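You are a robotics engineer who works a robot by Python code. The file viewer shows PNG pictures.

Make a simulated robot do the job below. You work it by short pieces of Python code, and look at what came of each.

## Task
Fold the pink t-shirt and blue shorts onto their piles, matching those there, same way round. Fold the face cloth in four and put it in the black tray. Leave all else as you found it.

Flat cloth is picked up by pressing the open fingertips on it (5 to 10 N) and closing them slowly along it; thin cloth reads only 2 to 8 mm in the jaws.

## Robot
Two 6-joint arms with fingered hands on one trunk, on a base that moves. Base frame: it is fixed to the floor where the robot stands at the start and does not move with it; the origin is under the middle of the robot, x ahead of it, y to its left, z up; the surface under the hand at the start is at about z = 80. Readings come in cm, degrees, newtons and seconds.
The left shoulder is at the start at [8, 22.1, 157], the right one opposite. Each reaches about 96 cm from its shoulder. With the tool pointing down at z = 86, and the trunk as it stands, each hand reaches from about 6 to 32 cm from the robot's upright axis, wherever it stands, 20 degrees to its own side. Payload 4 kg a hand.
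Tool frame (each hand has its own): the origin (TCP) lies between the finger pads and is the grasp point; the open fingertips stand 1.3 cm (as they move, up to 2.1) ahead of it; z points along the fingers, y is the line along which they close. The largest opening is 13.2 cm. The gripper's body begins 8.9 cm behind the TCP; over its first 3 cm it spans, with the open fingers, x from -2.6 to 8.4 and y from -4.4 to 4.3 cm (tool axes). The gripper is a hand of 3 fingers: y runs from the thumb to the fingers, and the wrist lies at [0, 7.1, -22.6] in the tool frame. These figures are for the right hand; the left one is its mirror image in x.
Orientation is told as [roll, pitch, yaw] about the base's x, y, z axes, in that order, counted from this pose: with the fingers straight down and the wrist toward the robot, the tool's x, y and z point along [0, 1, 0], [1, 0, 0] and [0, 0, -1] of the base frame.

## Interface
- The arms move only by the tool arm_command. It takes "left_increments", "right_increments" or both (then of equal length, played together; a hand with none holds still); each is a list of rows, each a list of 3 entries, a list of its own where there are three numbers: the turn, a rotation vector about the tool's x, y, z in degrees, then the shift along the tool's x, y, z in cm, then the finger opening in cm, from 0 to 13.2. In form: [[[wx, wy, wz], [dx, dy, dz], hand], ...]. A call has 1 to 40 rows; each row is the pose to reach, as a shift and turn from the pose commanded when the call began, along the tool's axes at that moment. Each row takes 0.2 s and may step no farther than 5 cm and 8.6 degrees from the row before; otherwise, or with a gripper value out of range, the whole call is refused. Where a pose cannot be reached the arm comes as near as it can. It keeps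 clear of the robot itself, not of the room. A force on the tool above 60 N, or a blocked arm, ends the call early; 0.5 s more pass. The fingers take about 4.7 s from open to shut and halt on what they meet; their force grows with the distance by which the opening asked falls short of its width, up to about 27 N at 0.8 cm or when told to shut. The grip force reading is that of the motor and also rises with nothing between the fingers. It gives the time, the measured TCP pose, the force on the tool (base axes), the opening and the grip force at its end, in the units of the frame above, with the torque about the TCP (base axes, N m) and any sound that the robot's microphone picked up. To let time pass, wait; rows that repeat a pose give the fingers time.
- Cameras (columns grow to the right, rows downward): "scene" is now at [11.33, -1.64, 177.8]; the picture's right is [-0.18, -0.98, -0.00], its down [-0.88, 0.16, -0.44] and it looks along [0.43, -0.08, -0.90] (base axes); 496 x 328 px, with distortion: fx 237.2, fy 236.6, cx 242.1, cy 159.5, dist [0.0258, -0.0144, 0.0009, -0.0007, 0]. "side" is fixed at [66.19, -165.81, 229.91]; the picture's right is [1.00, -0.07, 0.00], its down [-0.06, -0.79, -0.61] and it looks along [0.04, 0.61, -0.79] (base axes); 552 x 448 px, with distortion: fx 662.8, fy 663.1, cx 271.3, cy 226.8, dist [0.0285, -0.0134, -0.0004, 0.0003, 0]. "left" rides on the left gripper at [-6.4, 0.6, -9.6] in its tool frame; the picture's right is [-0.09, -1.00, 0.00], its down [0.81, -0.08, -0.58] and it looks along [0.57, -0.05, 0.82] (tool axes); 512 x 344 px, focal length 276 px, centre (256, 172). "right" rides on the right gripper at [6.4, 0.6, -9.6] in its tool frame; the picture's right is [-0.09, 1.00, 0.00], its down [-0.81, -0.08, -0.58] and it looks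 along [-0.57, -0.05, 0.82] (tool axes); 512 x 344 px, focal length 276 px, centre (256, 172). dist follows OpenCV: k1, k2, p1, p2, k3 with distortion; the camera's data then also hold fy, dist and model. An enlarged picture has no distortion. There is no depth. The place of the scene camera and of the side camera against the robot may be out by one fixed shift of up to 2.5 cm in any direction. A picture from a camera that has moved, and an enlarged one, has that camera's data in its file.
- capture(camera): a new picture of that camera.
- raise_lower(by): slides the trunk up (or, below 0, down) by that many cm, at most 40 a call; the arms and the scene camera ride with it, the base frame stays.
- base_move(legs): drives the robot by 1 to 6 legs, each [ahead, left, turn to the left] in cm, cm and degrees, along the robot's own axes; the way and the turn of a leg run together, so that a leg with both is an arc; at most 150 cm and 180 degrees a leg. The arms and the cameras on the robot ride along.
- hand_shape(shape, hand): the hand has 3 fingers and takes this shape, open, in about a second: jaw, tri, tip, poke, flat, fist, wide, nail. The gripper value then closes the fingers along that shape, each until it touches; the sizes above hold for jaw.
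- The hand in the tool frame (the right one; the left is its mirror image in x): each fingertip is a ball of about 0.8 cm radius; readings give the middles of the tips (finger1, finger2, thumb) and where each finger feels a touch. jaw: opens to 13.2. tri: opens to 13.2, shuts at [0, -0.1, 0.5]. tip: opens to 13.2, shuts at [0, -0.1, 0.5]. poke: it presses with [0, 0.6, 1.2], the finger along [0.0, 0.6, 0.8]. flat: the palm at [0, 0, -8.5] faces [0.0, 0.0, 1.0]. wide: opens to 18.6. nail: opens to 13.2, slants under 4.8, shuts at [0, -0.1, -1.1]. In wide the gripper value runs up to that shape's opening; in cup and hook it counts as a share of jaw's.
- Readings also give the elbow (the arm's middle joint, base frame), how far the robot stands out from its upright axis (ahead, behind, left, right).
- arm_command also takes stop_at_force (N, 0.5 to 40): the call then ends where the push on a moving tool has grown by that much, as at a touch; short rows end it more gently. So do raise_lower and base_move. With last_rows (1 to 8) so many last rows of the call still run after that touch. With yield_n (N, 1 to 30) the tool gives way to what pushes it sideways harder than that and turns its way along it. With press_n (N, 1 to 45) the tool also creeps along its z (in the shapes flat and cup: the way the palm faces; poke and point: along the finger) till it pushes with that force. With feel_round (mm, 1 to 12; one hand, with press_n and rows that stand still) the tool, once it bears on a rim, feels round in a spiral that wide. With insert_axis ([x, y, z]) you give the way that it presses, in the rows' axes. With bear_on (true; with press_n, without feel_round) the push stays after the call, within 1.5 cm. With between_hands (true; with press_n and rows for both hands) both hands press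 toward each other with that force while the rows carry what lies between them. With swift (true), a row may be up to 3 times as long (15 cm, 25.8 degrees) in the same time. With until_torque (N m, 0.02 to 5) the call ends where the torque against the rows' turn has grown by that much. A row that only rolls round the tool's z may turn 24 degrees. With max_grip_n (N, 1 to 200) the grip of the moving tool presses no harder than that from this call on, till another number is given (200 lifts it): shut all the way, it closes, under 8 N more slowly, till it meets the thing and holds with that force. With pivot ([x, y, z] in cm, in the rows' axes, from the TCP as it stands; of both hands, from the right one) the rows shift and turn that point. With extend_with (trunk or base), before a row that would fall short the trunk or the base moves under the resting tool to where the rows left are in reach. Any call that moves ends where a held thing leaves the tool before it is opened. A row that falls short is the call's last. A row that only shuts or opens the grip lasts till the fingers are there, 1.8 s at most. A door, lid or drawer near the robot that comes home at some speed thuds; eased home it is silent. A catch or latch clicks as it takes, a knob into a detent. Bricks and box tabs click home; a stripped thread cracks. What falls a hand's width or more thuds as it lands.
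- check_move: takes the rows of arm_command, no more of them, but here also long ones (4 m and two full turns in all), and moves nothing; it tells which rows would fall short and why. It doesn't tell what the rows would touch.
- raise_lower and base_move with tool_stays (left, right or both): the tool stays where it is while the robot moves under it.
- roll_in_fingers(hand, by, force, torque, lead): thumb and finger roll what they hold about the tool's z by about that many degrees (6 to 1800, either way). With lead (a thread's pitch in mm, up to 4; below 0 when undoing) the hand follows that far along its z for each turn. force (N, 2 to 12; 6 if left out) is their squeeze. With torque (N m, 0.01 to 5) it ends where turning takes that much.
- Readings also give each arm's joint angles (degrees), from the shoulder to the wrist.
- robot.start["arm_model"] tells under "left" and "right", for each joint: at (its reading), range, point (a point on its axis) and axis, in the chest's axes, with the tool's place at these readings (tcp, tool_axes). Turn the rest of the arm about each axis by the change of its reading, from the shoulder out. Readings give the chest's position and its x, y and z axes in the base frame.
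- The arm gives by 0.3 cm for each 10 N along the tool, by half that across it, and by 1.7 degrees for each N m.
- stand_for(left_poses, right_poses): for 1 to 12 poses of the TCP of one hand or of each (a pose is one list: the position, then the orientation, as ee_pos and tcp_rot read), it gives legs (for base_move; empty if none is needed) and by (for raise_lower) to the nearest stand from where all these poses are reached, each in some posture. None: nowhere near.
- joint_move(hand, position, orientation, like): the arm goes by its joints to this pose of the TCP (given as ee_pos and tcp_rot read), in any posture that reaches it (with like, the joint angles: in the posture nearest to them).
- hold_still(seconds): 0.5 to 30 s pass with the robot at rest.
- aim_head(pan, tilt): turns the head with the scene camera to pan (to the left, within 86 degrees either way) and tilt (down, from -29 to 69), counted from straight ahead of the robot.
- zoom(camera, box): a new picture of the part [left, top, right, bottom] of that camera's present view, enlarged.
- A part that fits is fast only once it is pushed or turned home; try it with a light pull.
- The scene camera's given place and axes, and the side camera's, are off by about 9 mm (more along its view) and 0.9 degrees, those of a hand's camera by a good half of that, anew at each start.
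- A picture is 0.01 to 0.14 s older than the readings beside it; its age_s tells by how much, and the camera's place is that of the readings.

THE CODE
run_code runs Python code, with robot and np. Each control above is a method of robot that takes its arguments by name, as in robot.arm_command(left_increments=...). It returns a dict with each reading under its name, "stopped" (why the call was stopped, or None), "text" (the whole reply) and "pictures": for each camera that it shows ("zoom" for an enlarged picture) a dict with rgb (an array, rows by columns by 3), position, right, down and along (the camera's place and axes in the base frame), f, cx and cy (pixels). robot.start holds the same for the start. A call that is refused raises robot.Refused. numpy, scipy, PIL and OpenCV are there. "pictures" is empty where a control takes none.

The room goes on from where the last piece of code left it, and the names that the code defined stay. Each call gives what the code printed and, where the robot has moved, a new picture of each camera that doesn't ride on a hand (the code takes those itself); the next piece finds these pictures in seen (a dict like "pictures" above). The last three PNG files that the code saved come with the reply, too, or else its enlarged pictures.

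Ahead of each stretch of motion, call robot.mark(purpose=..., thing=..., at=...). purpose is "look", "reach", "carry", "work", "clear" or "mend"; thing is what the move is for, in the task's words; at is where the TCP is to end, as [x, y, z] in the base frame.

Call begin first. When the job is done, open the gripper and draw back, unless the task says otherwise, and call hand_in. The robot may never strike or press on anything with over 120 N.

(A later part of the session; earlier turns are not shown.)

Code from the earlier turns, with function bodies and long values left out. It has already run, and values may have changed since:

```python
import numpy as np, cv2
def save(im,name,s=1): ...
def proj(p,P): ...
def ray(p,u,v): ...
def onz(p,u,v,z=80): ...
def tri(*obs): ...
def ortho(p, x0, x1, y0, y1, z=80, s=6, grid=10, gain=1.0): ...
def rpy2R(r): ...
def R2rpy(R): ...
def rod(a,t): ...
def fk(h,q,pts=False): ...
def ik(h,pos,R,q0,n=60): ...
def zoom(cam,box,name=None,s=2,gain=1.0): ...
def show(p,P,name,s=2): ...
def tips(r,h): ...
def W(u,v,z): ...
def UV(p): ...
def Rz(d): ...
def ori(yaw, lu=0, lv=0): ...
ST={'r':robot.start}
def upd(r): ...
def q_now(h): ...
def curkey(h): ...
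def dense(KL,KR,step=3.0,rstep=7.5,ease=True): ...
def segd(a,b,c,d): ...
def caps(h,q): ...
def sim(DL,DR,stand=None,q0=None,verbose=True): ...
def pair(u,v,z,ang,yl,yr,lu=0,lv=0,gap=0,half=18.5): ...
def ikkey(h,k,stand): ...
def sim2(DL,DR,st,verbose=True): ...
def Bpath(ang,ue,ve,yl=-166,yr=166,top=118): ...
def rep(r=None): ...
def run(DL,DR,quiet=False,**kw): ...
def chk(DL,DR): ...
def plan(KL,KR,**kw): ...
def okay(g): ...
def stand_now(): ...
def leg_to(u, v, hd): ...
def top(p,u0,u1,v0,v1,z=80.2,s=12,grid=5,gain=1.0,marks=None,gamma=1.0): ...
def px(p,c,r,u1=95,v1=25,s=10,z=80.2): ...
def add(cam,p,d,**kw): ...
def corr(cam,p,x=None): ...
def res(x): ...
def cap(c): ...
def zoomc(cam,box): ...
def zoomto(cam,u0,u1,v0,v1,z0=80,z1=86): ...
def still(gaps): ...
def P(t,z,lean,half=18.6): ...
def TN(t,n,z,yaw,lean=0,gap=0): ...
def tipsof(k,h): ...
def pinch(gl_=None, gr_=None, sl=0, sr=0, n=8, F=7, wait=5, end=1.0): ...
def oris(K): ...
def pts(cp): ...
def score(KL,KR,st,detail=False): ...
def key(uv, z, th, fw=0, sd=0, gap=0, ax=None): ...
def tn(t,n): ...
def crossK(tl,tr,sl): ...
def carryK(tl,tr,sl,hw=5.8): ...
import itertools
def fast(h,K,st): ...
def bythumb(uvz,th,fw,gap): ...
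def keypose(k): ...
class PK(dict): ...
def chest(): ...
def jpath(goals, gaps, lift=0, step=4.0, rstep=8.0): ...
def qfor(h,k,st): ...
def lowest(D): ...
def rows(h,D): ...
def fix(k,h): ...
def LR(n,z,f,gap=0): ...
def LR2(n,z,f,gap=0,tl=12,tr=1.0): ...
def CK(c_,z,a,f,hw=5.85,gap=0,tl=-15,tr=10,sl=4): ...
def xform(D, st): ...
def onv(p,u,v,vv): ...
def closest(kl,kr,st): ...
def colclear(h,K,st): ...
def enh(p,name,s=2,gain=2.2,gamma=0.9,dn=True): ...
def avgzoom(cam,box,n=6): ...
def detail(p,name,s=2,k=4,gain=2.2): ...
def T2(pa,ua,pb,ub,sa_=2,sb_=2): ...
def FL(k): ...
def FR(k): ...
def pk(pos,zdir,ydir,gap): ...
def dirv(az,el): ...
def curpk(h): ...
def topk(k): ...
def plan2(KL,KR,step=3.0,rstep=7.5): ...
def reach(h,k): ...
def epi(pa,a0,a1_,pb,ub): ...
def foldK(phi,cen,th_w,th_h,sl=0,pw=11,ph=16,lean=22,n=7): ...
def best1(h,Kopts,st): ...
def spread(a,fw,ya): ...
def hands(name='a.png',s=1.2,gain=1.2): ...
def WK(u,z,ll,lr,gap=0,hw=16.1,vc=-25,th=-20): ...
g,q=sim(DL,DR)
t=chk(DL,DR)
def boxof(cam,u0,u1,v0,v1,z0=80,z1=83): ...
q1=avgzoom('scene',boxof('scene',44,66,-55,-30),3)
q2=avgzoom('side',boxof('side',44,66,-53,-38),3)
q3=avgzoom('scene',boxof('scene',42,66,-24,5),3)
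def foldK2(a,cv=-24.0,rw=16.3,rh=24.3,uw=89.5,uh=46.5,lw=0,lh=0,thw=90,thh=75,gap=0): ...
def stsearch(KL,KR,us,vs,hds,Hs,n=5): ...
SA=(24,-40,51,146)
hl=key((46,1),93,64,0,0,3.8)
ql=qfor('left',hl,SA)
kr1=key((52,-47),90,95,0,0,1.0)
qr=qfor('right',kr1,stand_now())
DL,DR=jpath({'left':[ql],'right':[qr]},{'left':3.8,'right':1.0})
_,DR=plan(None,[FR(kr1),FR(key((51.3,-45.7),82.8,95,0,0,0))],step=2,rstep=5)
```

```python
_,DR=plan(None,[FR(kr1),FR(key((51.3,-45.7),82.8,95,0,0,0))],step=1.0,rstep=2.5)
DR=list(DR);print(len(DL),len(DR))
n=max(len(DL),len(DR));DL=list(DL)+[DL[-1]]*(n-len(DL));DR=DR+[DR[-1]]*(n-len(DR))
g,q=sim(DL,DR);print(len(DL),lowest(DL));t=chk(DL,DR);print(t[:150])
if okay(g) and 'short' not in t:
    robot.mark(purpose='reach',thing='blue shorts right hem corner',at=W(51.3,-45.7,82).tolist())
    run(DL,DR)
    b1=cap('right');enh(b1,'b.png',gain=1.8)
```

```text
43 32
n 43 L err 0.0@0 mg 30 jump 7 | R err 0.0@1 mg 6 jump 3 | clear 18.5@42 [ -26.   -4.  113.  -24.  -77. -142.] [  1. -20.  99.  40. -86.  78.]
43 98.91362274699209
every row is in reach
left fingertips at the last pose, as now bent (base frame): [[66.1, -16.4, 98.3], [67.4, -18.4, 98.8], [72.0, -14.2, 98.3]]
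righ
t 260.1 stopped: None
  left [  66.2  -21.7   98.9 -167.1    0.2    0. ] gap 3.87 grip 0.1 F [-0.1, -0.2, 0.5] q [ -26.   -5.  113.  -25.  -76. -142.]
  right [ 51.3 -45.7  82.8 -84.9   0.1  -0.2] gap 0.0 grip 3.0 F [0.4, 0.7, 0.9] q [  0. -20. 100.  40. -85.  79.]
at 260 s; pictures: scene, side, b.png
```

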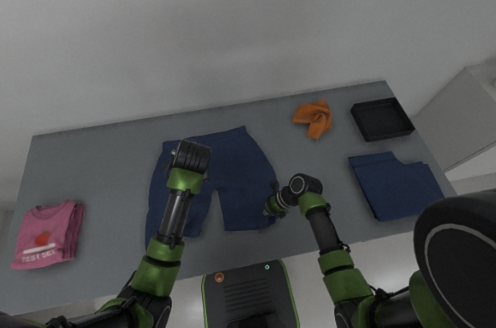

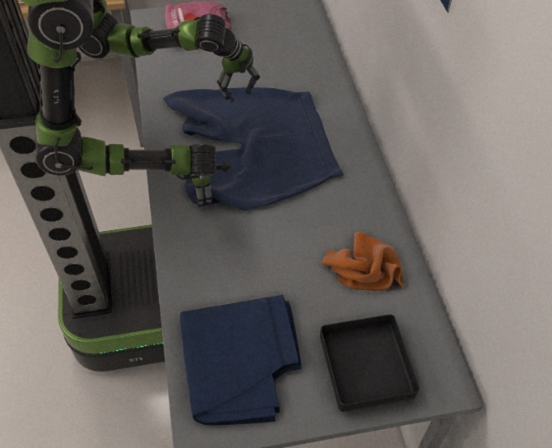

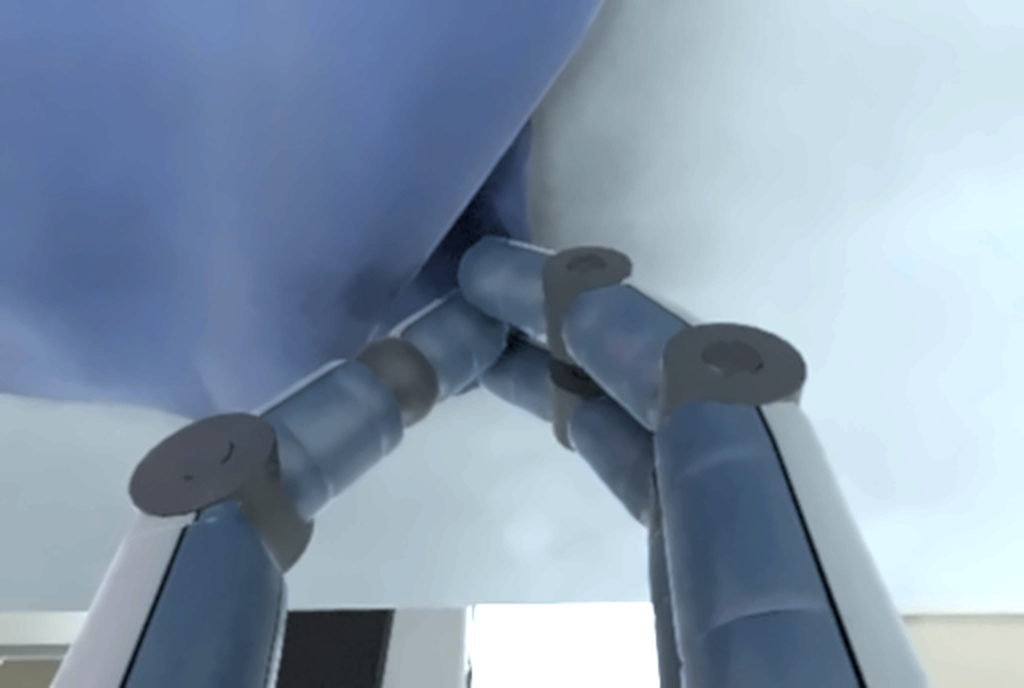

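```python
k0=curkey('right')
D=[k0]*5+[k0+np.array([-3.9,-5.4,0,0,0,0,0])*s for s in np.linspace(0,1,9)[1:]]
for k in D: k[6]=0
robot.mark(purpose='work',thing='blue shorts right hem corner',at=W(47.4,-51.1,81.6).tolist())
run(None,D,press_n=5)
k1=curkey('right');k1[2]+=7;k1[1]-=3;k1[6]=2
run(*plan(None,[k1]))
q1=zoomto('scene',38,95,-60,8);save(top(q1,33,98,-62,12,z=80.5,s=12,gain=2),'a.png')
q2=zoomto('side',42,72,-56,-24);detail(q2,'b.png',k=2,gain=2.8);b1=cap('right');enh(b1,'c.png',gain=1.8)
```

```text
t 263.4 stopped: None
  left [  66.1  -21.7   98.9 -167.1    0.2    0. ] gap 3.87 grip 0.1 F [-0.1, 0.0, 0.4] q [ -26.   -5.  113.  -25.  -76. -142.]
  right [ 47.4 -51.1  81.8 -84.9   0.2  -0.2] gap 0.0 grip 3.3 F [0.7, 1.1, 0.7] q [ 16. -24. 100.  37. -92.  65.]
t 264.1 stopped: None
  left [  66.2  -21.7   98.9 -167.1    0.2    0. ] gap 3.87 grip 0.0 F [-0.1, -0.4, 0.9] q [ -26.   -5.  113.  -25.  -76. -142.]
  right [ 47.4 -51.4  82.1 -84.9   0.2  -0.2] gap 0.0 grip 2.7 F [0.3, 1.3, 0.6] q [ 17. -24. 101.  37. -93.  65.]
at 264 s; pictures: scene, side, a.png, b.png, c.png
```

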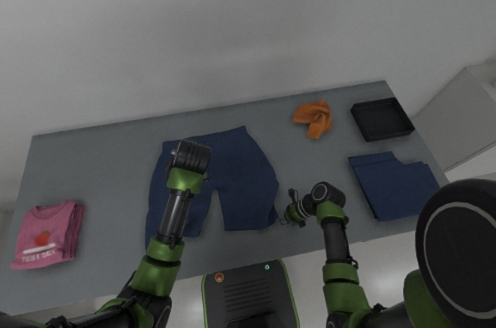

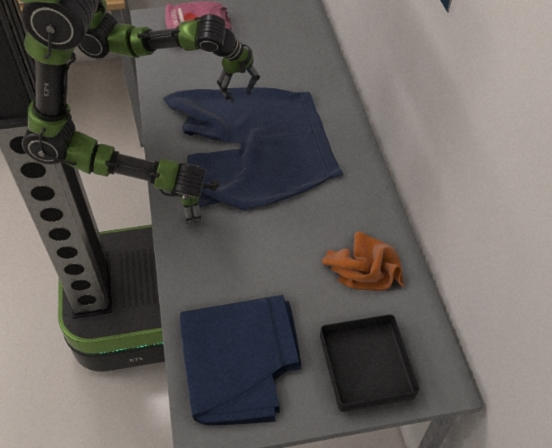

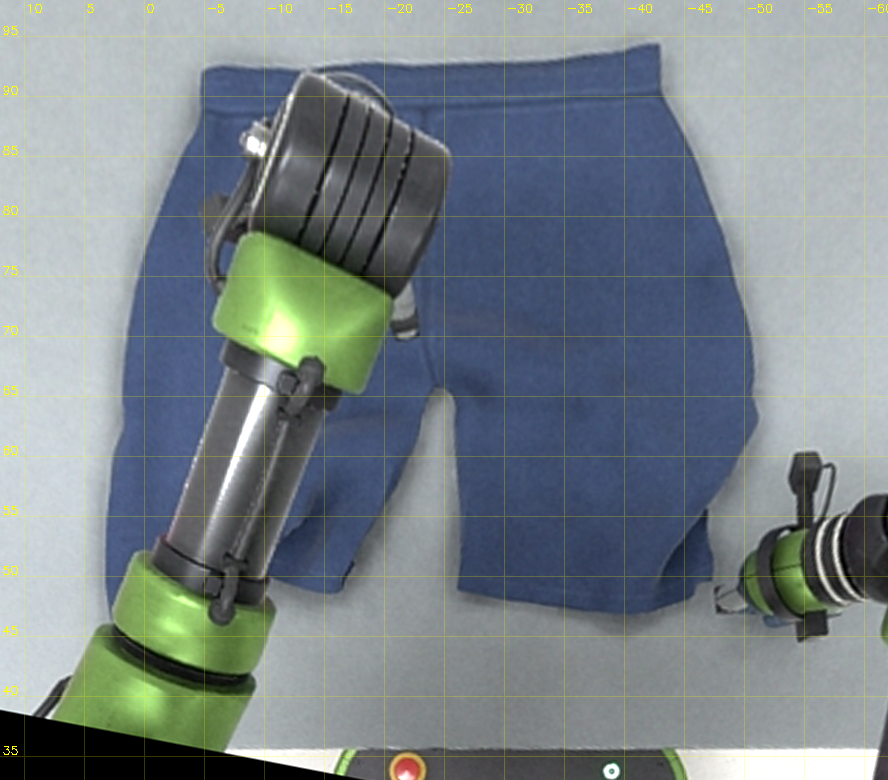

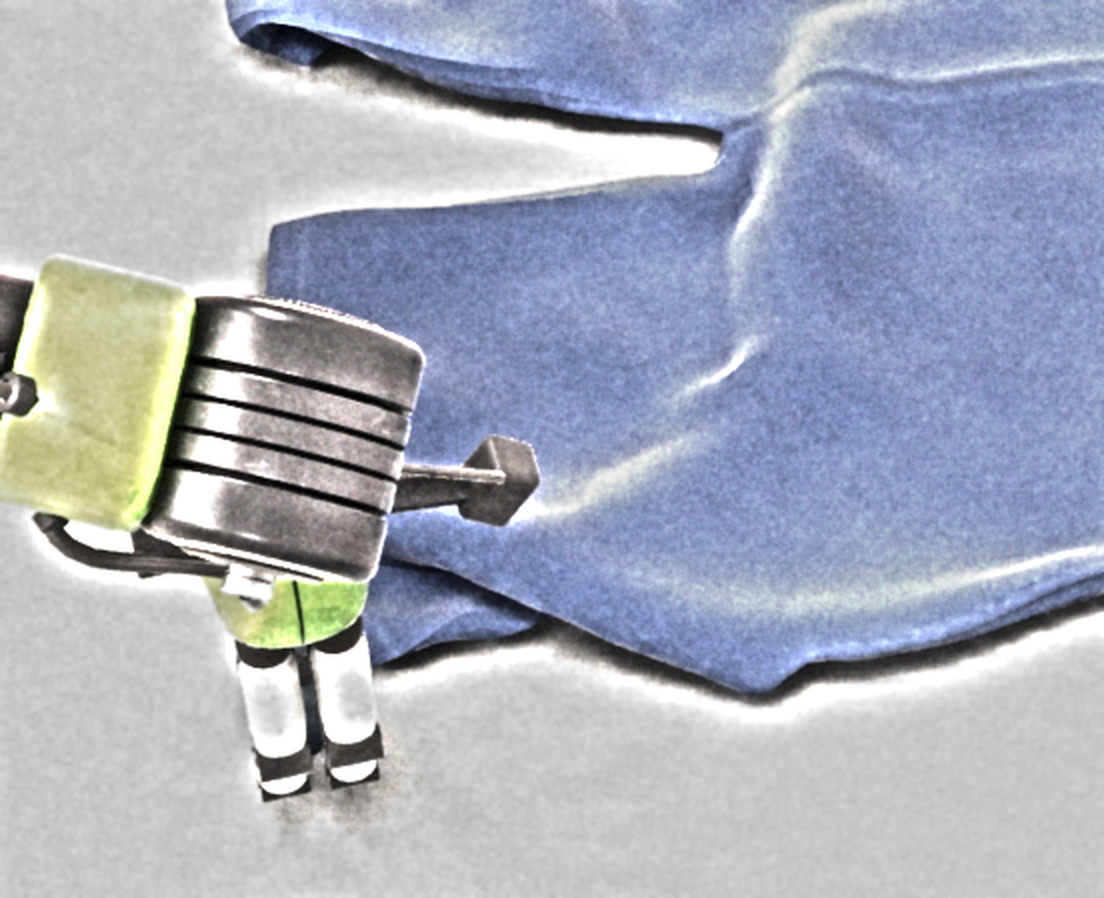

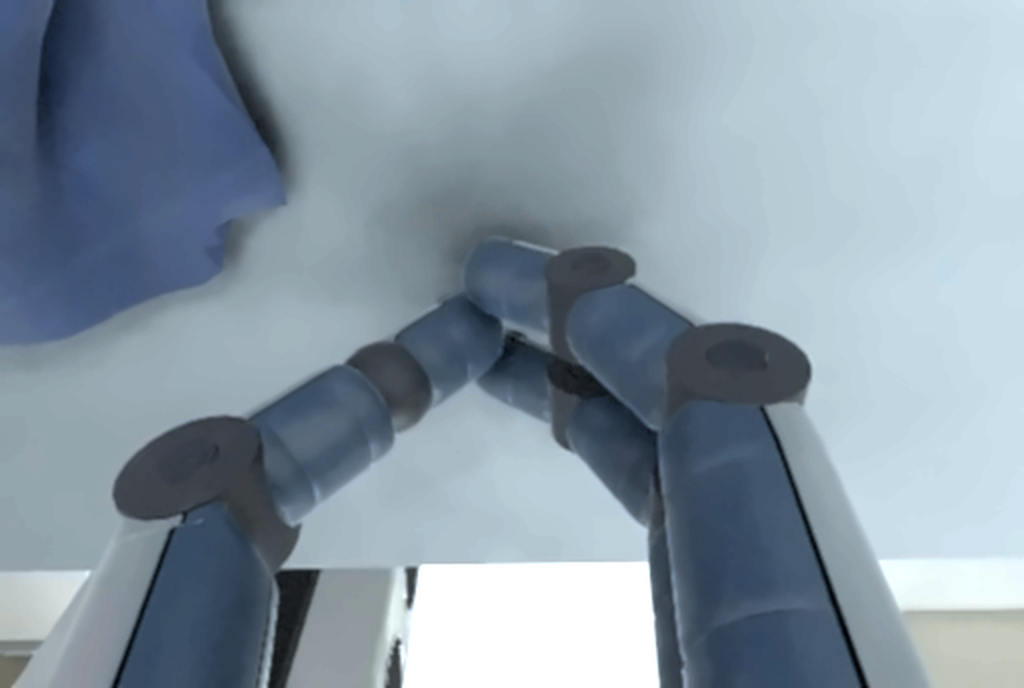

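```python
names=[n for n,v in list(globals().items()) if callable(v) and getattr(v,'__module__',None) in ('__main__',None,'builtins') and not n.startswith('_')]
rep()
pl,pr=hands('a.png',1.3,1.6)
ps=zoomto('scene',38,100,-60,10)
save(top(ps,38,100,-60,10,z=80.5,s=12,gain=1.8),'b.png')
pz=zoomto('side',38,100,-60,10)
save(top(pz,38,100,-60,10,z=80.5,s=12,gain=1.8),'c.png')
```

```text
t 264.1 stopped: None
  left [  66.2  -21.7   98.9 -167.1    0.2    0. ] gap 3.87 grip 0.0 F [-0.1, -0.4, 0.9] q [ -26.   -5.  113.  -25.  -76. -142.]
  right [ 47.4 -51.4  82.1 -84.9   0.2  -0.2] gap 0.0 grip 2.7 F [0.3, 1.3, 0.6] q [ 17. -24. 101.  37. -93.  65.]
at 264 s; pictures: a.png, b.png, c.png
```

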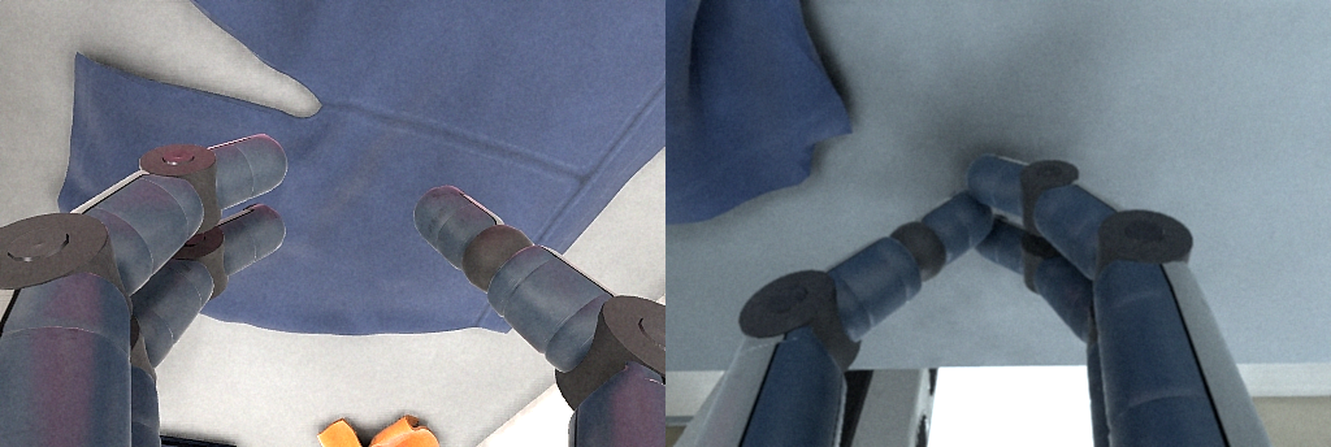

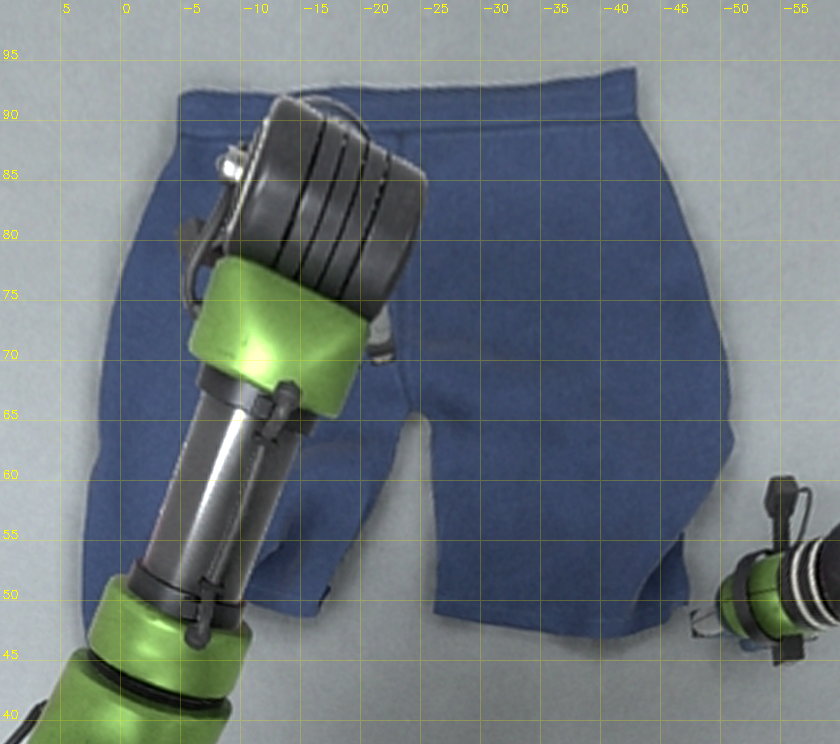

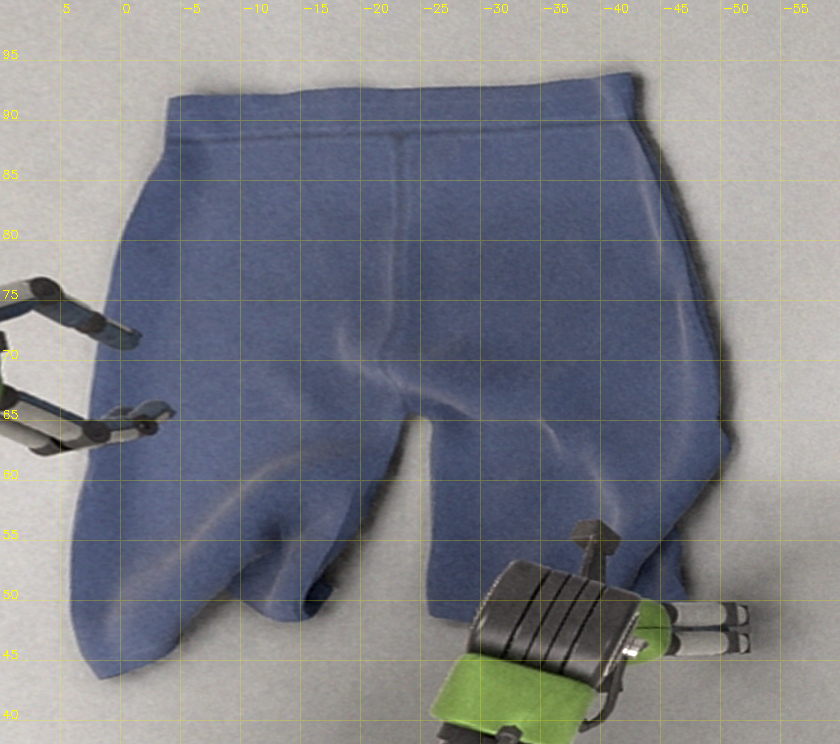

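```python
p=avgzoom('right',[0,0,260,200],4)
save(np.clip(p['rgb']*2.2,0,255),'a.png',1.6)
pr=cap('right')
save(top(pr,42,62,-58,-36,z=80.6,s=35,gain=2.2,grid=2),'b.png')
ps=avgzoom('scene',boxof('scene',42,66,-58,-34),5)
save(top(ps,42,66,-58,-34,z=80.6,s=32,gain=2.4,grid=2),'c.png')
```

```text
at 264 s; pictures: a.png, b.png, c.png
```

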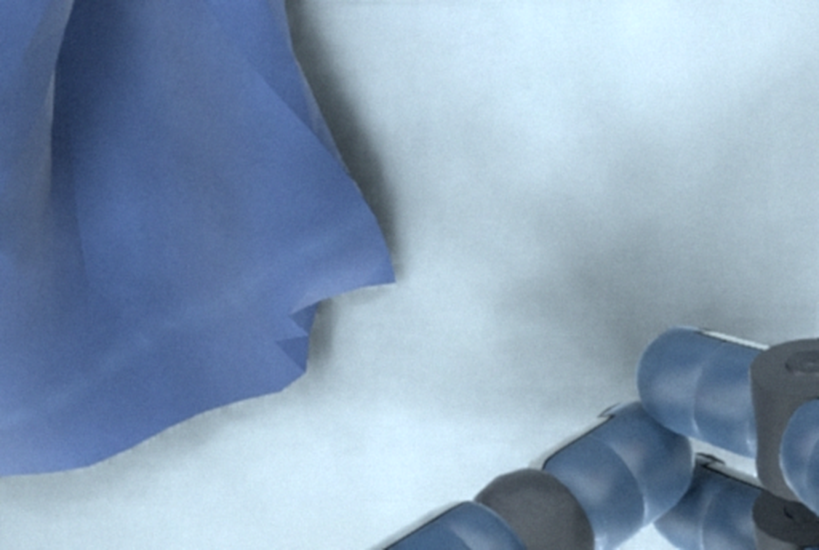

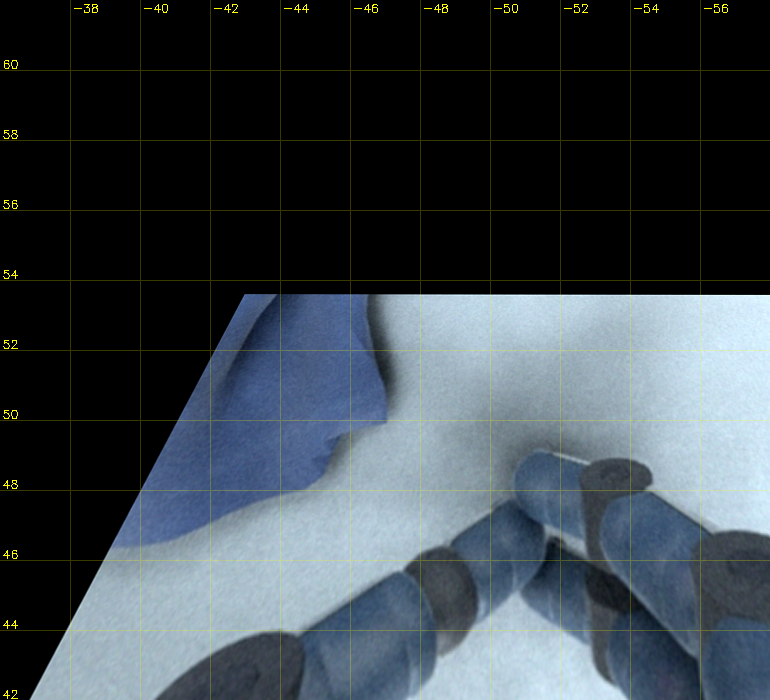

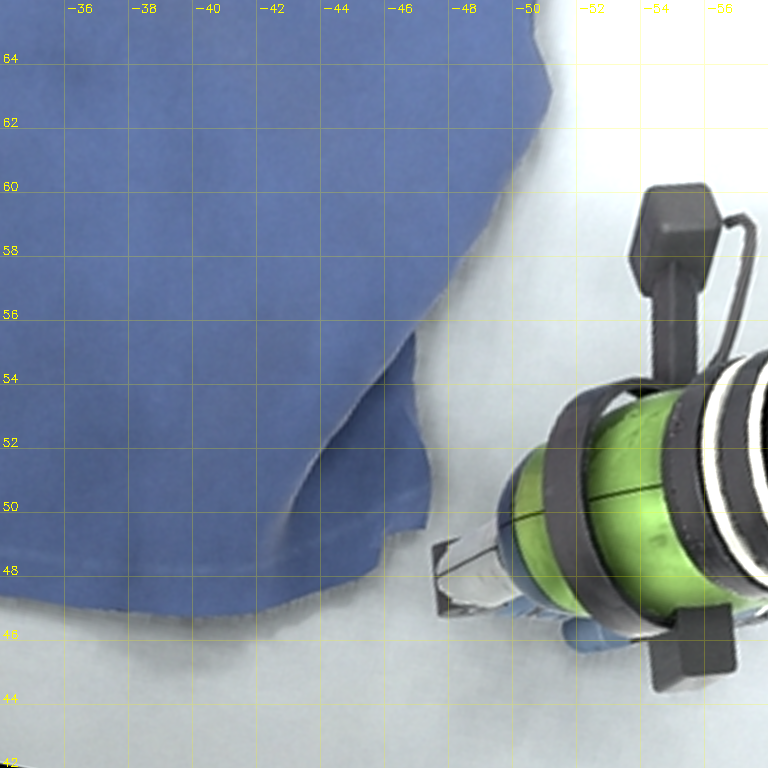

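```python
k1=FR(key((48.6,-49.6),84.6,93,0,0,1.6));k2=FR(key((50.2,-46.6),84.0,90,0,0,3.0));k3=FR(key((50.2,-46.5),82.0,90,0,0,3.0))
DL,DR=plan(None,[k1,k2,k3],step=2.0)
print(len(DR),tipsof(k3,'right').round(1));g,q=sim(DL,DR)
if okay(g):
    robot.mark(purpose='reach',thing='blue shorts, tucked hem corner',at=W(*k3[:3]).tolist())
    run(DL,DR)
    pr=cap('right');save(np.clip(pr['rgb']*2.0,0,255),'a.png',2)
```

```text
7 [[ 51.4 -48.9  81.5]
 [ 49.  -48.9  81.5]
 [ 50.2 -44.1  81.6]]
n 7 L err 0.0@0 mg 99 jump 0 | R err 0.0@0 mg 21 jump 5 | clear 19.2@4 [ -26.   -5.  113.  -25.  -76. -142.] [  3. -22.  99.  40. -82.  79.]
t 266.1 stopped: None
  left [  66.2  -21.7   98.9 -167.1    0.2    0. ] gap 3.87 grip 0.0 F [-0.2, 0.1, 0.5] q [ -26.   -5.  113.  -25.  -76. -142.]
  right [ 50.2 -46.5  82.  -90.1  -0.5   0.2] gap 3.07 grip 0.1 F [0.1, 0.6, 1.4] q [  3. -22.  99.  40. -82.  80.]
at 266 s; pictures: scene, side, a.png
```

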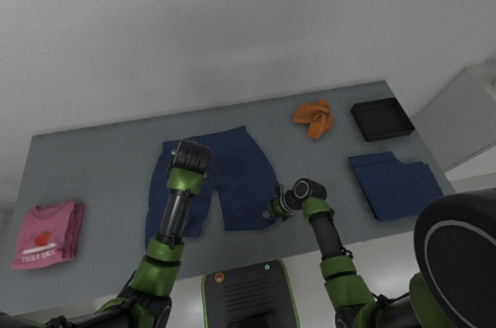

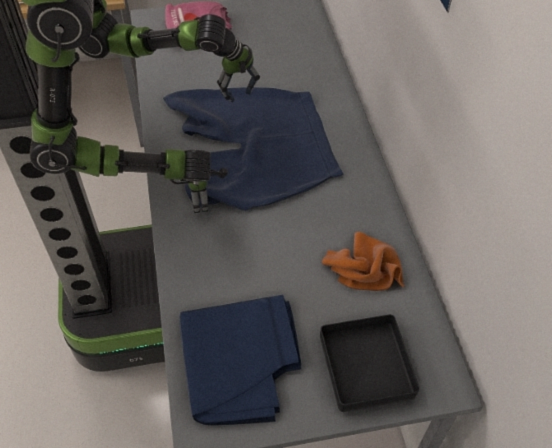

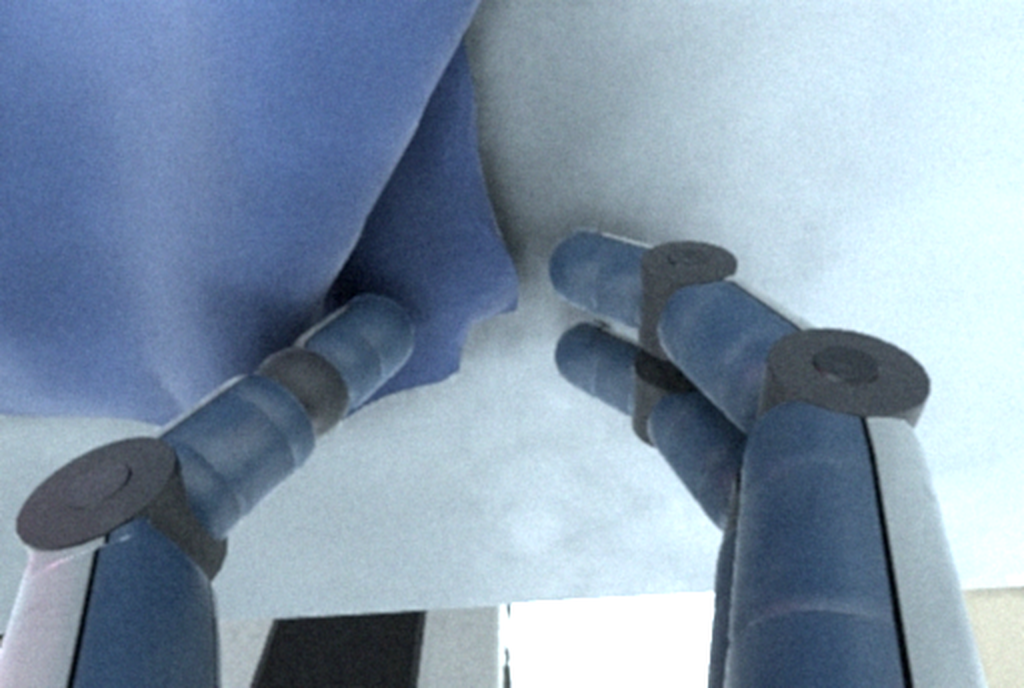

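```python
robot.mark(purpose='work',thing='blue shorts, pinch the tucked hem corner',at=W(50.2,-47.6,81.5).tolist())
r=pinch(None,3.0,0,1,n=7,F=7,wait=5,end=0.6)
pr=cap('right');save(np.clip(pr['rgb']*2.0,0,255),'a.png',2)
```

```text
t 269.7 stopped: None
  left [  66.1  -21.6   98.9 -167.1    0.2    0. ] gap 3.87 grip 0.0 F [0.0, 0.0, 0.7] q [ -26.   -5.  113.  -25.  -76. -142.]
  right [ 50.2 -47.7  81.2 -90.1  -0.4   0.2] gap 0.99 grip 27.4 F [0.0, 0.8, 5.8] q [  6. -21.  98.  40. -84.  77.]
at 270 s; pictures: scene, side, a.png
```

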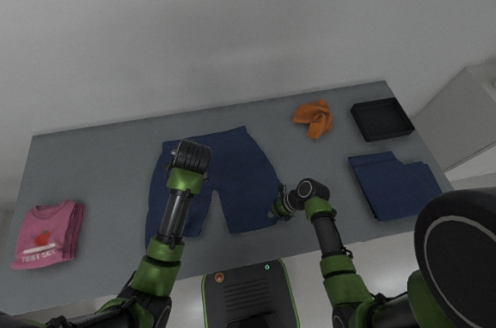

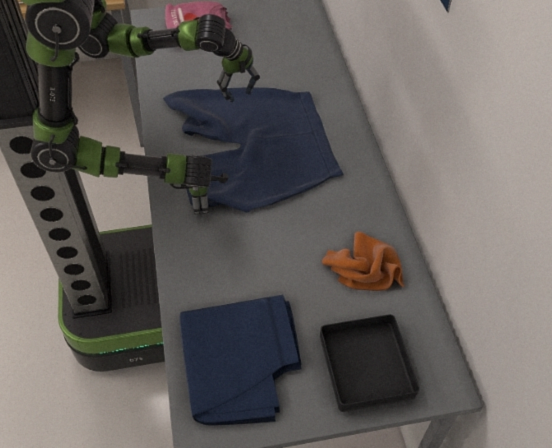

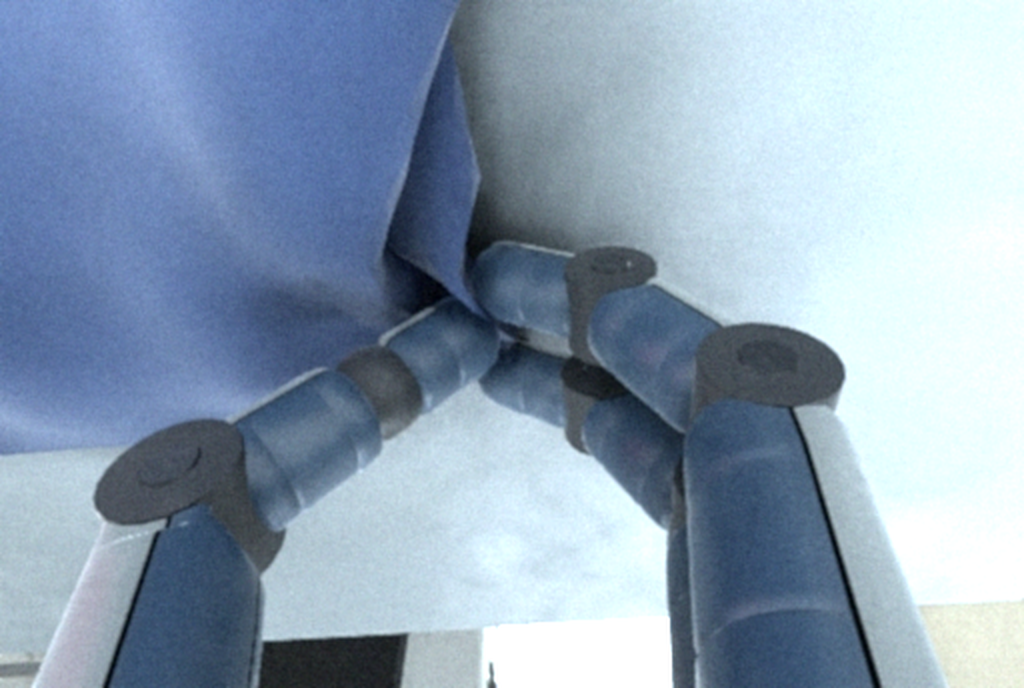

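```python
k1=FR(key((49.6,-48.3),84.5,90,0,0,0));k2=FR(key((47.8,-50.2),85.0,90,0,0,0));k3=FR(key((46.9,-51.0),82.6,90,0,0,0))
DL,DR=plan(None,[k1,k2,k3],step=1.5)
g,q=sim(DL,DR)
if okay(g):
    robot.mark(purpose='work',thing='blue shorts, pull the hem corner flat',at=W(*k3[:3]).tolist())
    run(DL,DR)
    pr=cap('right');save(np.clip(pr['rgb']*2.0,0,255),'a.png',2)
    ps=zoomto('scene',38,100,-60,10)
    save(top(ps,38,100,-60,10,z=80.5,s=12,gain=1.8),'b.png')
    pz=zoomto('side',38,100,-60,10)
    save(top(pz,38,100,-60,10,z=80.5,s=12,gain=1.8),'c.png')
```

```text
n 8 L err 0.0@0 mg 99 jump 0 | R err 0.0@2 mg 23 jump 4 | clear 20.6@2 [ -26.   -5.  113.  -25.  -76. -142.] [ 17. -25. 102.  38. -91.  69.]
t 271.4 stopped: None
  left [  66.1  -21.6   98.9 -167.1    0.2    0. ] gap 3.87 grip 0.1 F [0.0, -0.1, 0.9] q [ -26.   -5.  113.  -25.  -76. -142.]
  right [ 47.4 -50.5  84.4 -90.2  -0.   -0.2] gap 0.96 grip 26.9 F [1.0, 1.3, 1.0] q [ 15. -26. 106.  38. -91.  72.]
at 271 s; pictures: scene, side, a.png, b.png, c.png
```

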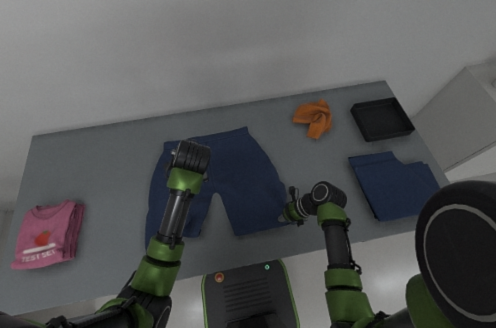

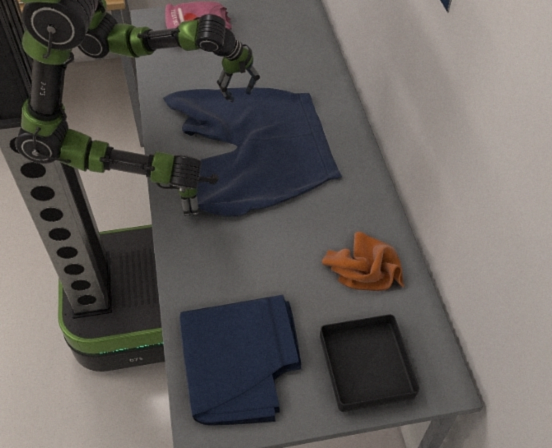

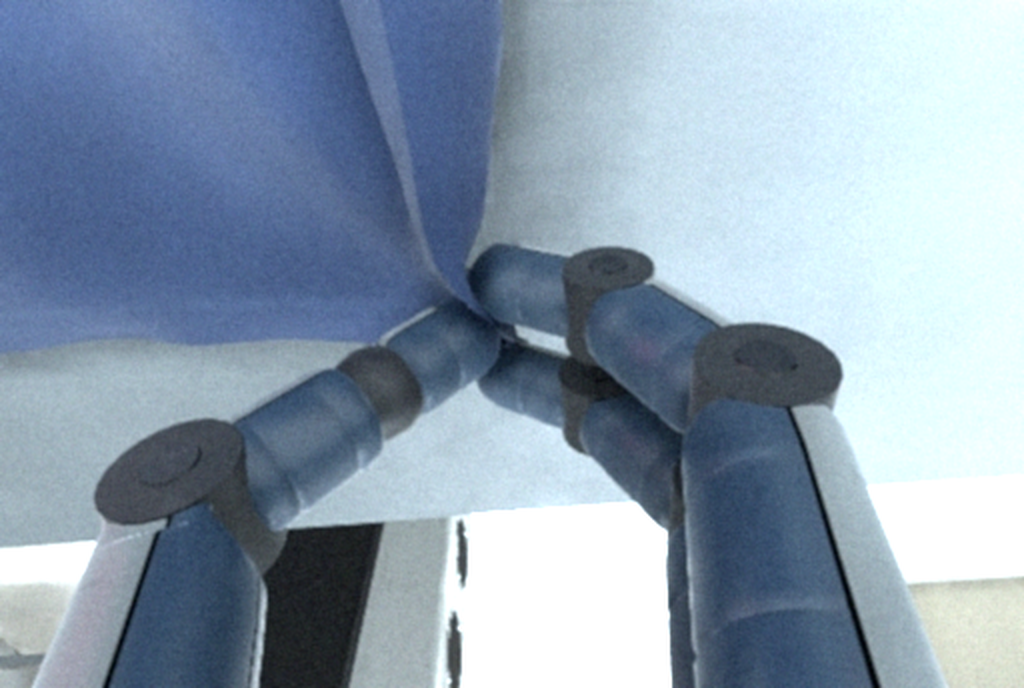

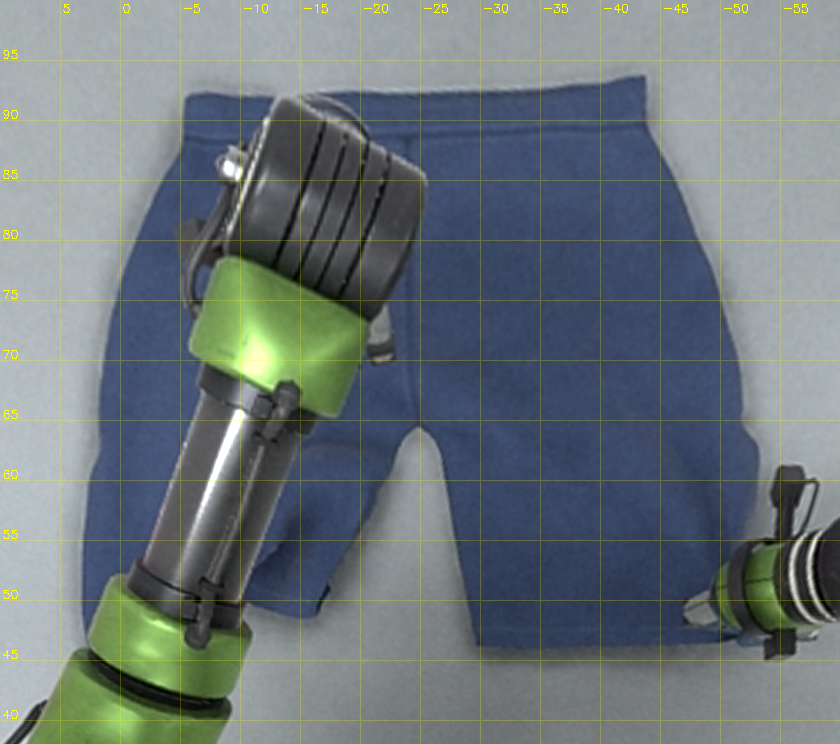

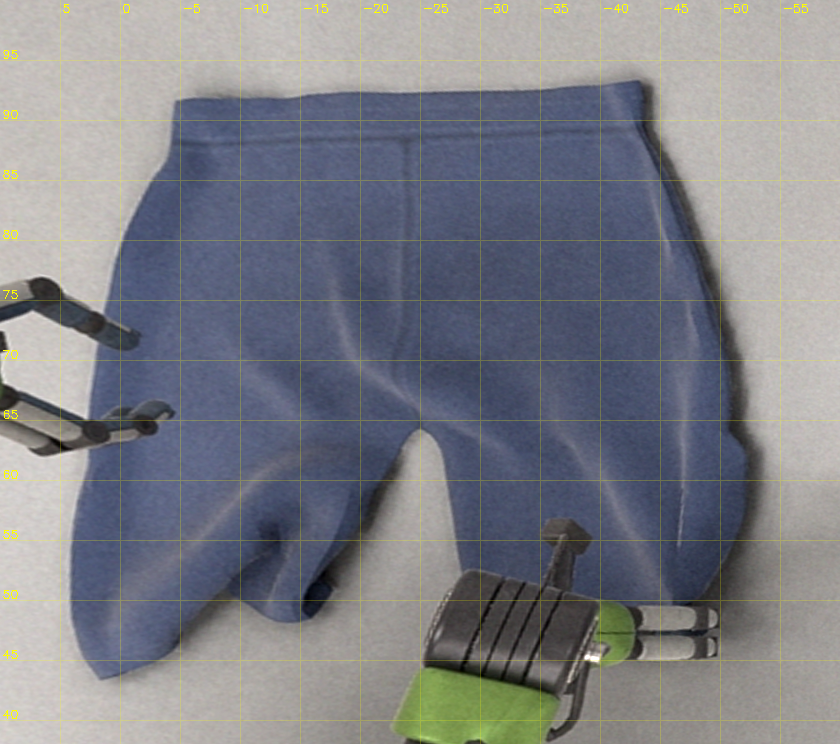

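```python
print(ST['r']['text'])
print(np.array(DR).round(1))
p=robot.capture(camera='right');print(p['text'][:1500])
```

```text
time_s: 271.4
left_ee_pos: [68.1, -14.37, 98.89]
left_tcp_rot: [0.0, 0.2, -160.9]
left_contact_force: [0.0, -0.1, 0.9]
left_moment: [0.0, 0.01, 0.01]
left_finger_gap: 3.87
left_gripper_force: 0.1
left_shape: jaw
left_fingertips: [[-1.19, 2.76, 0.48], [1.14, 2.78, 0.51], [0.04, -2.82, 0.46]]
left_joint angles: [-25.8, -5.0, 0.0, 113.3, -24.6, -76.2, -142.1]
left_elbow: [29.5, -5.3, 114.3]
right_ee_pos: [52.54, -45.12, 84.35]
right_tcp_rot: [0.0, -0.2, -84.0]
right_contact_force: [1.0, 1.3, 1.0]
right_moment: [-0.15, 0.05, 0.02]
right_finger_gap: 0.96
right_gripper_force: 26.9
right_shape: jaw
right_fingertips: [[1.19, 0.75, 0.19], [-1.3, 0.58, 0.23], [-0.09, -0.54, 0.03]]
right_joint angles: [14.9, -26.5, 0.0, 106.3, 38.2, -91.4, 72.0]
right_elbow: [20.6, -47.0, 116.8]
right hand out of reach, approached as far as the arm can: row 7 (row 7: the arm would meet the robot's body; short by 1.3 cm and 0.0 degrees)
right joints allow a turn about the tool's z of: [0.0, -50.0]
trunk travel left (down, up): [-77.3, 6.7]
robot x, y, heading: [23.64, -27.88, 6.1]
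stands out: [53.0, 29.0, 32.0, 33.0]
chest position: [23.6, -27.93, 152.01]
chest axes: [[0.9944, 0.1056, -0.001], [-0.1056, 0.9944, 0.0001], [0.001, 0.0, 1.0]]
head pan, tilt: [-10.4, 63.6]
[[ 50.2 -47.7  82.  -90.1  -0.3   0.2   0. ]
 [ 50.  -47.8  83.3 -90.   -0.1   0.1   0. ]
 [ 49.7 -48.2  84.3 -90.   -0.    0.    0. ]
 [ 49.  -48.9  84.8 -90.    0.    0.    0. ]
 [ 48.  -50.   85.  -90.    0.    0.    0. ]
 [ 47.4 -50.6  84.5 -90.    0.    0.    0. ]
 [ 47.  -50.9  83.4 -90.    0.    0.    0. ]
 [ 46.9 -51.   82.6 -90.    0.    0.    0. ]]
taken
at 271 s; pictures: none, as the robot has not moved
```

```python
def foldK3(a,lh=15,thh=65,thw=90,gap=0,H0=(46.3,0.3),H1=(48.0,-50.0),W0=(89.3,-7.6),W1=(90.5,-41.0),zh=26.0,zw=15.0):
    c_=(1-np.cos(np.pi*a))/2;s_=np.sin(np.pi*a)
    h=np.array(H0)*(1-c_)+np.array(H1)*c_+[0.6*s_,0];w=np.array(W0)*(1-c_)+np.array(W1)*c_
    return key(h,81.5+2*a+zh*s_,thh,22*a+lh*s_,0,gap,90-40*s_),key(w,81.5+2*a+zw*s_,thw,22*a,0,gap,90)
def KK(a0,a1,n=6,**kw):
    K=[foldK3(a,**kw) for a in np.linspace(a0,a1,n)]
    return np.array([k[0] for k in K]),np.array([k[1] for k in K])
KL,KR=KK(0,.5)
print(stsearch(KL,KR,[22,24,25],np.arange(-46,-30,2),np.arange(40,66,5),[142,144,146,148,150],8))
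KL2,KR2=KK(.5,1)
print(stsearch(KL2,KR2,[22,24,25],np.arange(-84,-56,3),np.arange(45,80,5),[142,144,146,148,150],8))
```

```text
[(np.float64(13.2), (25, np.int64(-46), np.int64(60), 144)), (np.float64(11.5), (25, np.int64(-46), np.int64(60), 142)), (np.float64(11.5), (25, np.int64(-44), np.int64(55), 144)), (np.float64(11.4), (24, np.int64(-46), np.int64(60), 144)), (np.float64(11.2), (24, np.int64(-46), np.int64(60), 142)), (np.float64(11.2), (25, np.int64(-46), np.int64(65), 146)), (np.float64(11.0), (25, np.int64(-44), np.int64(60), 146)), (np.float64(10.6), (24, np.int64(-46), np.int64(55), 142))]
[(np.float64(20.3), (25, np.int64(-78), np.int64(70), 146)), (np.float64(20.0), (25, np.int64(-78), np.int64(75), 148)), (np.float64(19.9), (25, np.int64(-75), np.int64(65), 148)), (np.float64(19.5), (25, np.int64(-75), np.int64(65), 146)), (np.float64(19.5), (25, np.int64(-72), np.int64(60), 148)), (np.float64(19.2), (24, np.int64(-75), np.int64(65), 146)), (np.float64(19.0), (25, np.int64(-78), np.int64(65), 144)), (np.float64(18.9), (24, np.int64(-78), np.int64(70), 146))]
at 271 s; pictures: none, as the robot has not moved
```

```python
def sc(KL,KR,st): return round(min(score(KL,KR,st),3*(colclear('left',KL,st)-12),3*(colclear('right',KR,st)-12)),1)
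for H in (143,145,147):
  for hd in (55,60,65,70):
    a=max((sc(KL,KR,(24,v,hd,H)),v) for v in np.arange(-58,-38,1.))
    b=max((sc(KL2,KR2,(24,v,hd,H)),v) for v in np.arange(-82,-60,1.))
    print(H,hd,a,b)
for v in np.arange(-70,-44,4.): 
    print(v,[sc(*KK(a,a,2),(24,v,62,145)) for a in np.arange(0,1.01,.125)])
```

```text
143 55 (np.float64(10.8), np.float64(-44.0)) (np.float64(13.6), np.float64(-74.0))
143 60 (np.float64(11.6), np.float64(-47.0)) (np.float64(17.3), np.float64(-76.0))
143 65 (np.float64(12.3), np.float64(-49.0)) (np.float64(19.2), np.float64(-77.0))
143 70 (np.float64(12.7), np.float64(-51.0)) (np.float64(18.4), np.float64(-79.0))
145 55 (np.float64(9.8), np.float64(-43.0)) (np.float64(15.2), np.float64(-73.0))
145 60 (np.float64(10.4), np.float64(-45.0)) (np.float64(18.5), np.float64(-74.0))
145 65 (np.float64(10.7), np.float64(-47.0)) (np.float64(19.6), np.float64(-76.0))
145 70 (np.float64(10.6), np.float64(-49.0)) (np.float64(19.3), np.float64(-78.0))
147 55 (np.float64(8.4), np.float64(-41.0)) (np.float64(16.7), np.float64(-71.0))
147 60 (np.float64(8.9), np.float64(-43.0)) (np.float64(18.7), np.float64(-73.0))
147 65 (np.float64(9.1), np.float64(-45.0)) (np.float64(19.4), np.float64(-75.0))
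147 70 (np.float64(9.3), np.float64(-48.0)) (np.float64(19.8), np.float64(-77.0))
-70.0 [np.float64(-48.3), np.float64(-31.2), np.float64(-10.1), np.float64(12.1), np.float64(20.5), np.float64(18.6), np.float64(19.8), np.float64(12.7), np.float64(12.6)]
-66.0 [np.float64(-37.2), np.float64(-19.9), np.float64(1.0), np.float64(21.9), np.float64(18.1), np.float64(18.1), np.float64(13.7), np.float64(7.0), np.float64(7.1)]
-62.0 [np.float64(-26.5), np.float64(-9.1), np.float64(11.5), np.float64(24.5), np.float64(16.4), np.float64(18.5), np.float64(8.5), np.float64(2.7), np.float64(3.5)]
-58.0 [np.float64(-16.3), np.float64(1.2), np.float64(21.5), np.float64(21.7), np.float64(15.4), np.float64(14.6), np.float64(5.0), np.float64(1.1), np.float64(2.7)]
-54.0 [np.float64(-6.6), np.float64(11.0), np.float64(26.6), np.float64(19.6), np.float64(15.3), np.float64(8.8), np.float64(3.3), np.float64(-1.2), np.float64(5.0)]
-50.0 [np.float64(2.5), np.float64(20.1), np.float64(29.6), np.float64(18.2), np.float64(16.0), np.float64(4.9), np.float64(-1.1), np.float64(-2.8), np.float64(0.7)]
-46.0 [np.float64(11.0), np.float64(28.6), np.float64(27.4), np.float64(17.7), np.float64(10.9), np.float64(3.4), np.float64(-4.5), np.float64(-1.6), np.float64(-4.5)]
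at 271 s; pictures: none, as the robot has not moved
```

```python
A=(24,-48,64,144);B=(24,-70,64,144)
print(sc(KL,KR,A),sc(KL2,KR2,B))
c=curkey('right')
k0=FR(key((47.6,-50.5),84.4,90,0,0,1.6));k1=FR(key((47.9,-50.9),84.6,90,0,0,3.4));k2=FR(key((51,-53),90,78,0,0,3.6));k3=FR(key((64,-60),100,26,0,0,3.8))
DL,DR=plan(None,[k0,k1,k2,k3],step=3.5)
g,q=sim(DL,DR);t=chk(DL,DR);print(t[:300])
if okay(g) and 'short' not in t:
    robot.mark(purpose='clear',thing='blue shorts, hem corner',at=W(*k3[:3]).tolist())
    run(DL,DR)
    ps=avgzoom('scene',boxof('scene',38,100,-60,10),3)
    save(top(ps,38,100,-60,10,z=80.5,s=12,gain=1.8),'b.png')
    pz=avgzoom('side',boxof('side',38,100,-60,10),3)
    save(top(pz,38,100,-60,10,z=80.5,s=12,gain=1.8),'c.png')
```

```text
11.2 10.0
n 16 L err 0.0@0 mg 99 jump 0 | R err 0.0@0 mg 20 jump 8 | clear 23.2@3 [ -26.   -5.  113.  -25.  -76. -142.] [ 20.  -9. 119.  28. -81. 137.]
right hand would fall short: row 7, 8, 9, 10, 11, 12, 13, 14, 15, 16 (row 7: the arm would meet the robot's body; short by 3.3 cm and 5.0 degrees; another posture of the arm reaches the last pose; with extend_with the robot looks for a place from which the rows are in reach)
right fingertips at the
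at 271 s; pictures: scene, side
```

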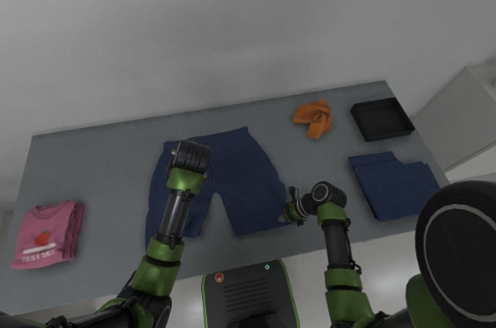

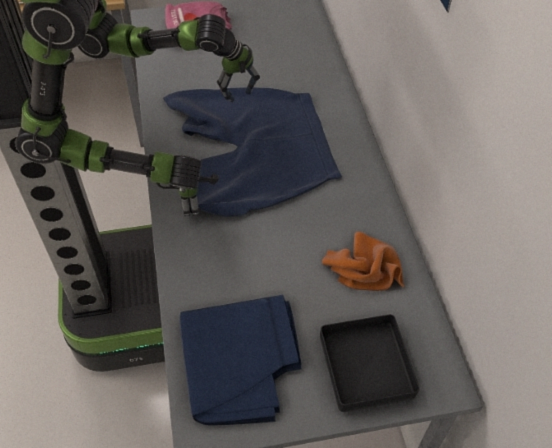

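```python
def safe(DL,DR):
    g,q=sim(DL,DR);t=chk(DL,DR)
    if 'short' in t: print(t[:400])
    return okay(g) and 'short' not in t
k0=FR(key((47.5,-50.5),84.4,90,0,0,1.6));k1=FR(key((47.6,-50.5),84.8,90,0,0,3.4));k2=FR(key((51.5,-50.2),91,84,0,0,3.6));k2b=FR(key((60,-53),97,58,0,0,3.7));k3=FR(key((66,-59),100,26,0,0,3.8))
DL,DR=plan(None,[k0,k1,k2,k2b,k3],step=3.5)
if safe(DL,DR):
    robot.mark(purpose='clear',thing='blue shorts, hem corner',at=W(*k3[:3]).tolist())
    run(DL,DR)
    ps=avgzoom('scene',boxof('scene',38,100,-60,10),3)
    save(top(ps,38,100,-60,10,z=80.5,s=12,gain=1.8),'b.png')
    pz=avgzoom('side',boxof('side',38,100,-60,10),3)
    save(top(pz,38,100,-60,10,z=80.5,s=12,gain=1.8),'c.png')
```

```text
n 17 L err 0.0@0 mg 99 jump 0 | R err 0.0@16 mg 19 jump 8 | clear 19.3@9 [ -26.   -5.  113.  -25.  -76. -142.] [ 17.  -6. 116.  27. -80. 139.]
t 275.7 stopped: None
  left [  66.1  -21.7   98.9 -167.1    0.2    0. ] gap 3.87 grip 0.1 F [-0.1, -0.2, 0.7] q [ -26.   -5.  113.  -25.  -76. -142.]
  right [  65.9  -59.1  100.  -154.1    0.1    0. ] gap 3.65 grip 0.0 F [0.2, 1.0, 0.3] q [ 17.  -7. 117.  27. -80. 139.]
at 276 s; pictures: scene, side, b.png, c.png
```

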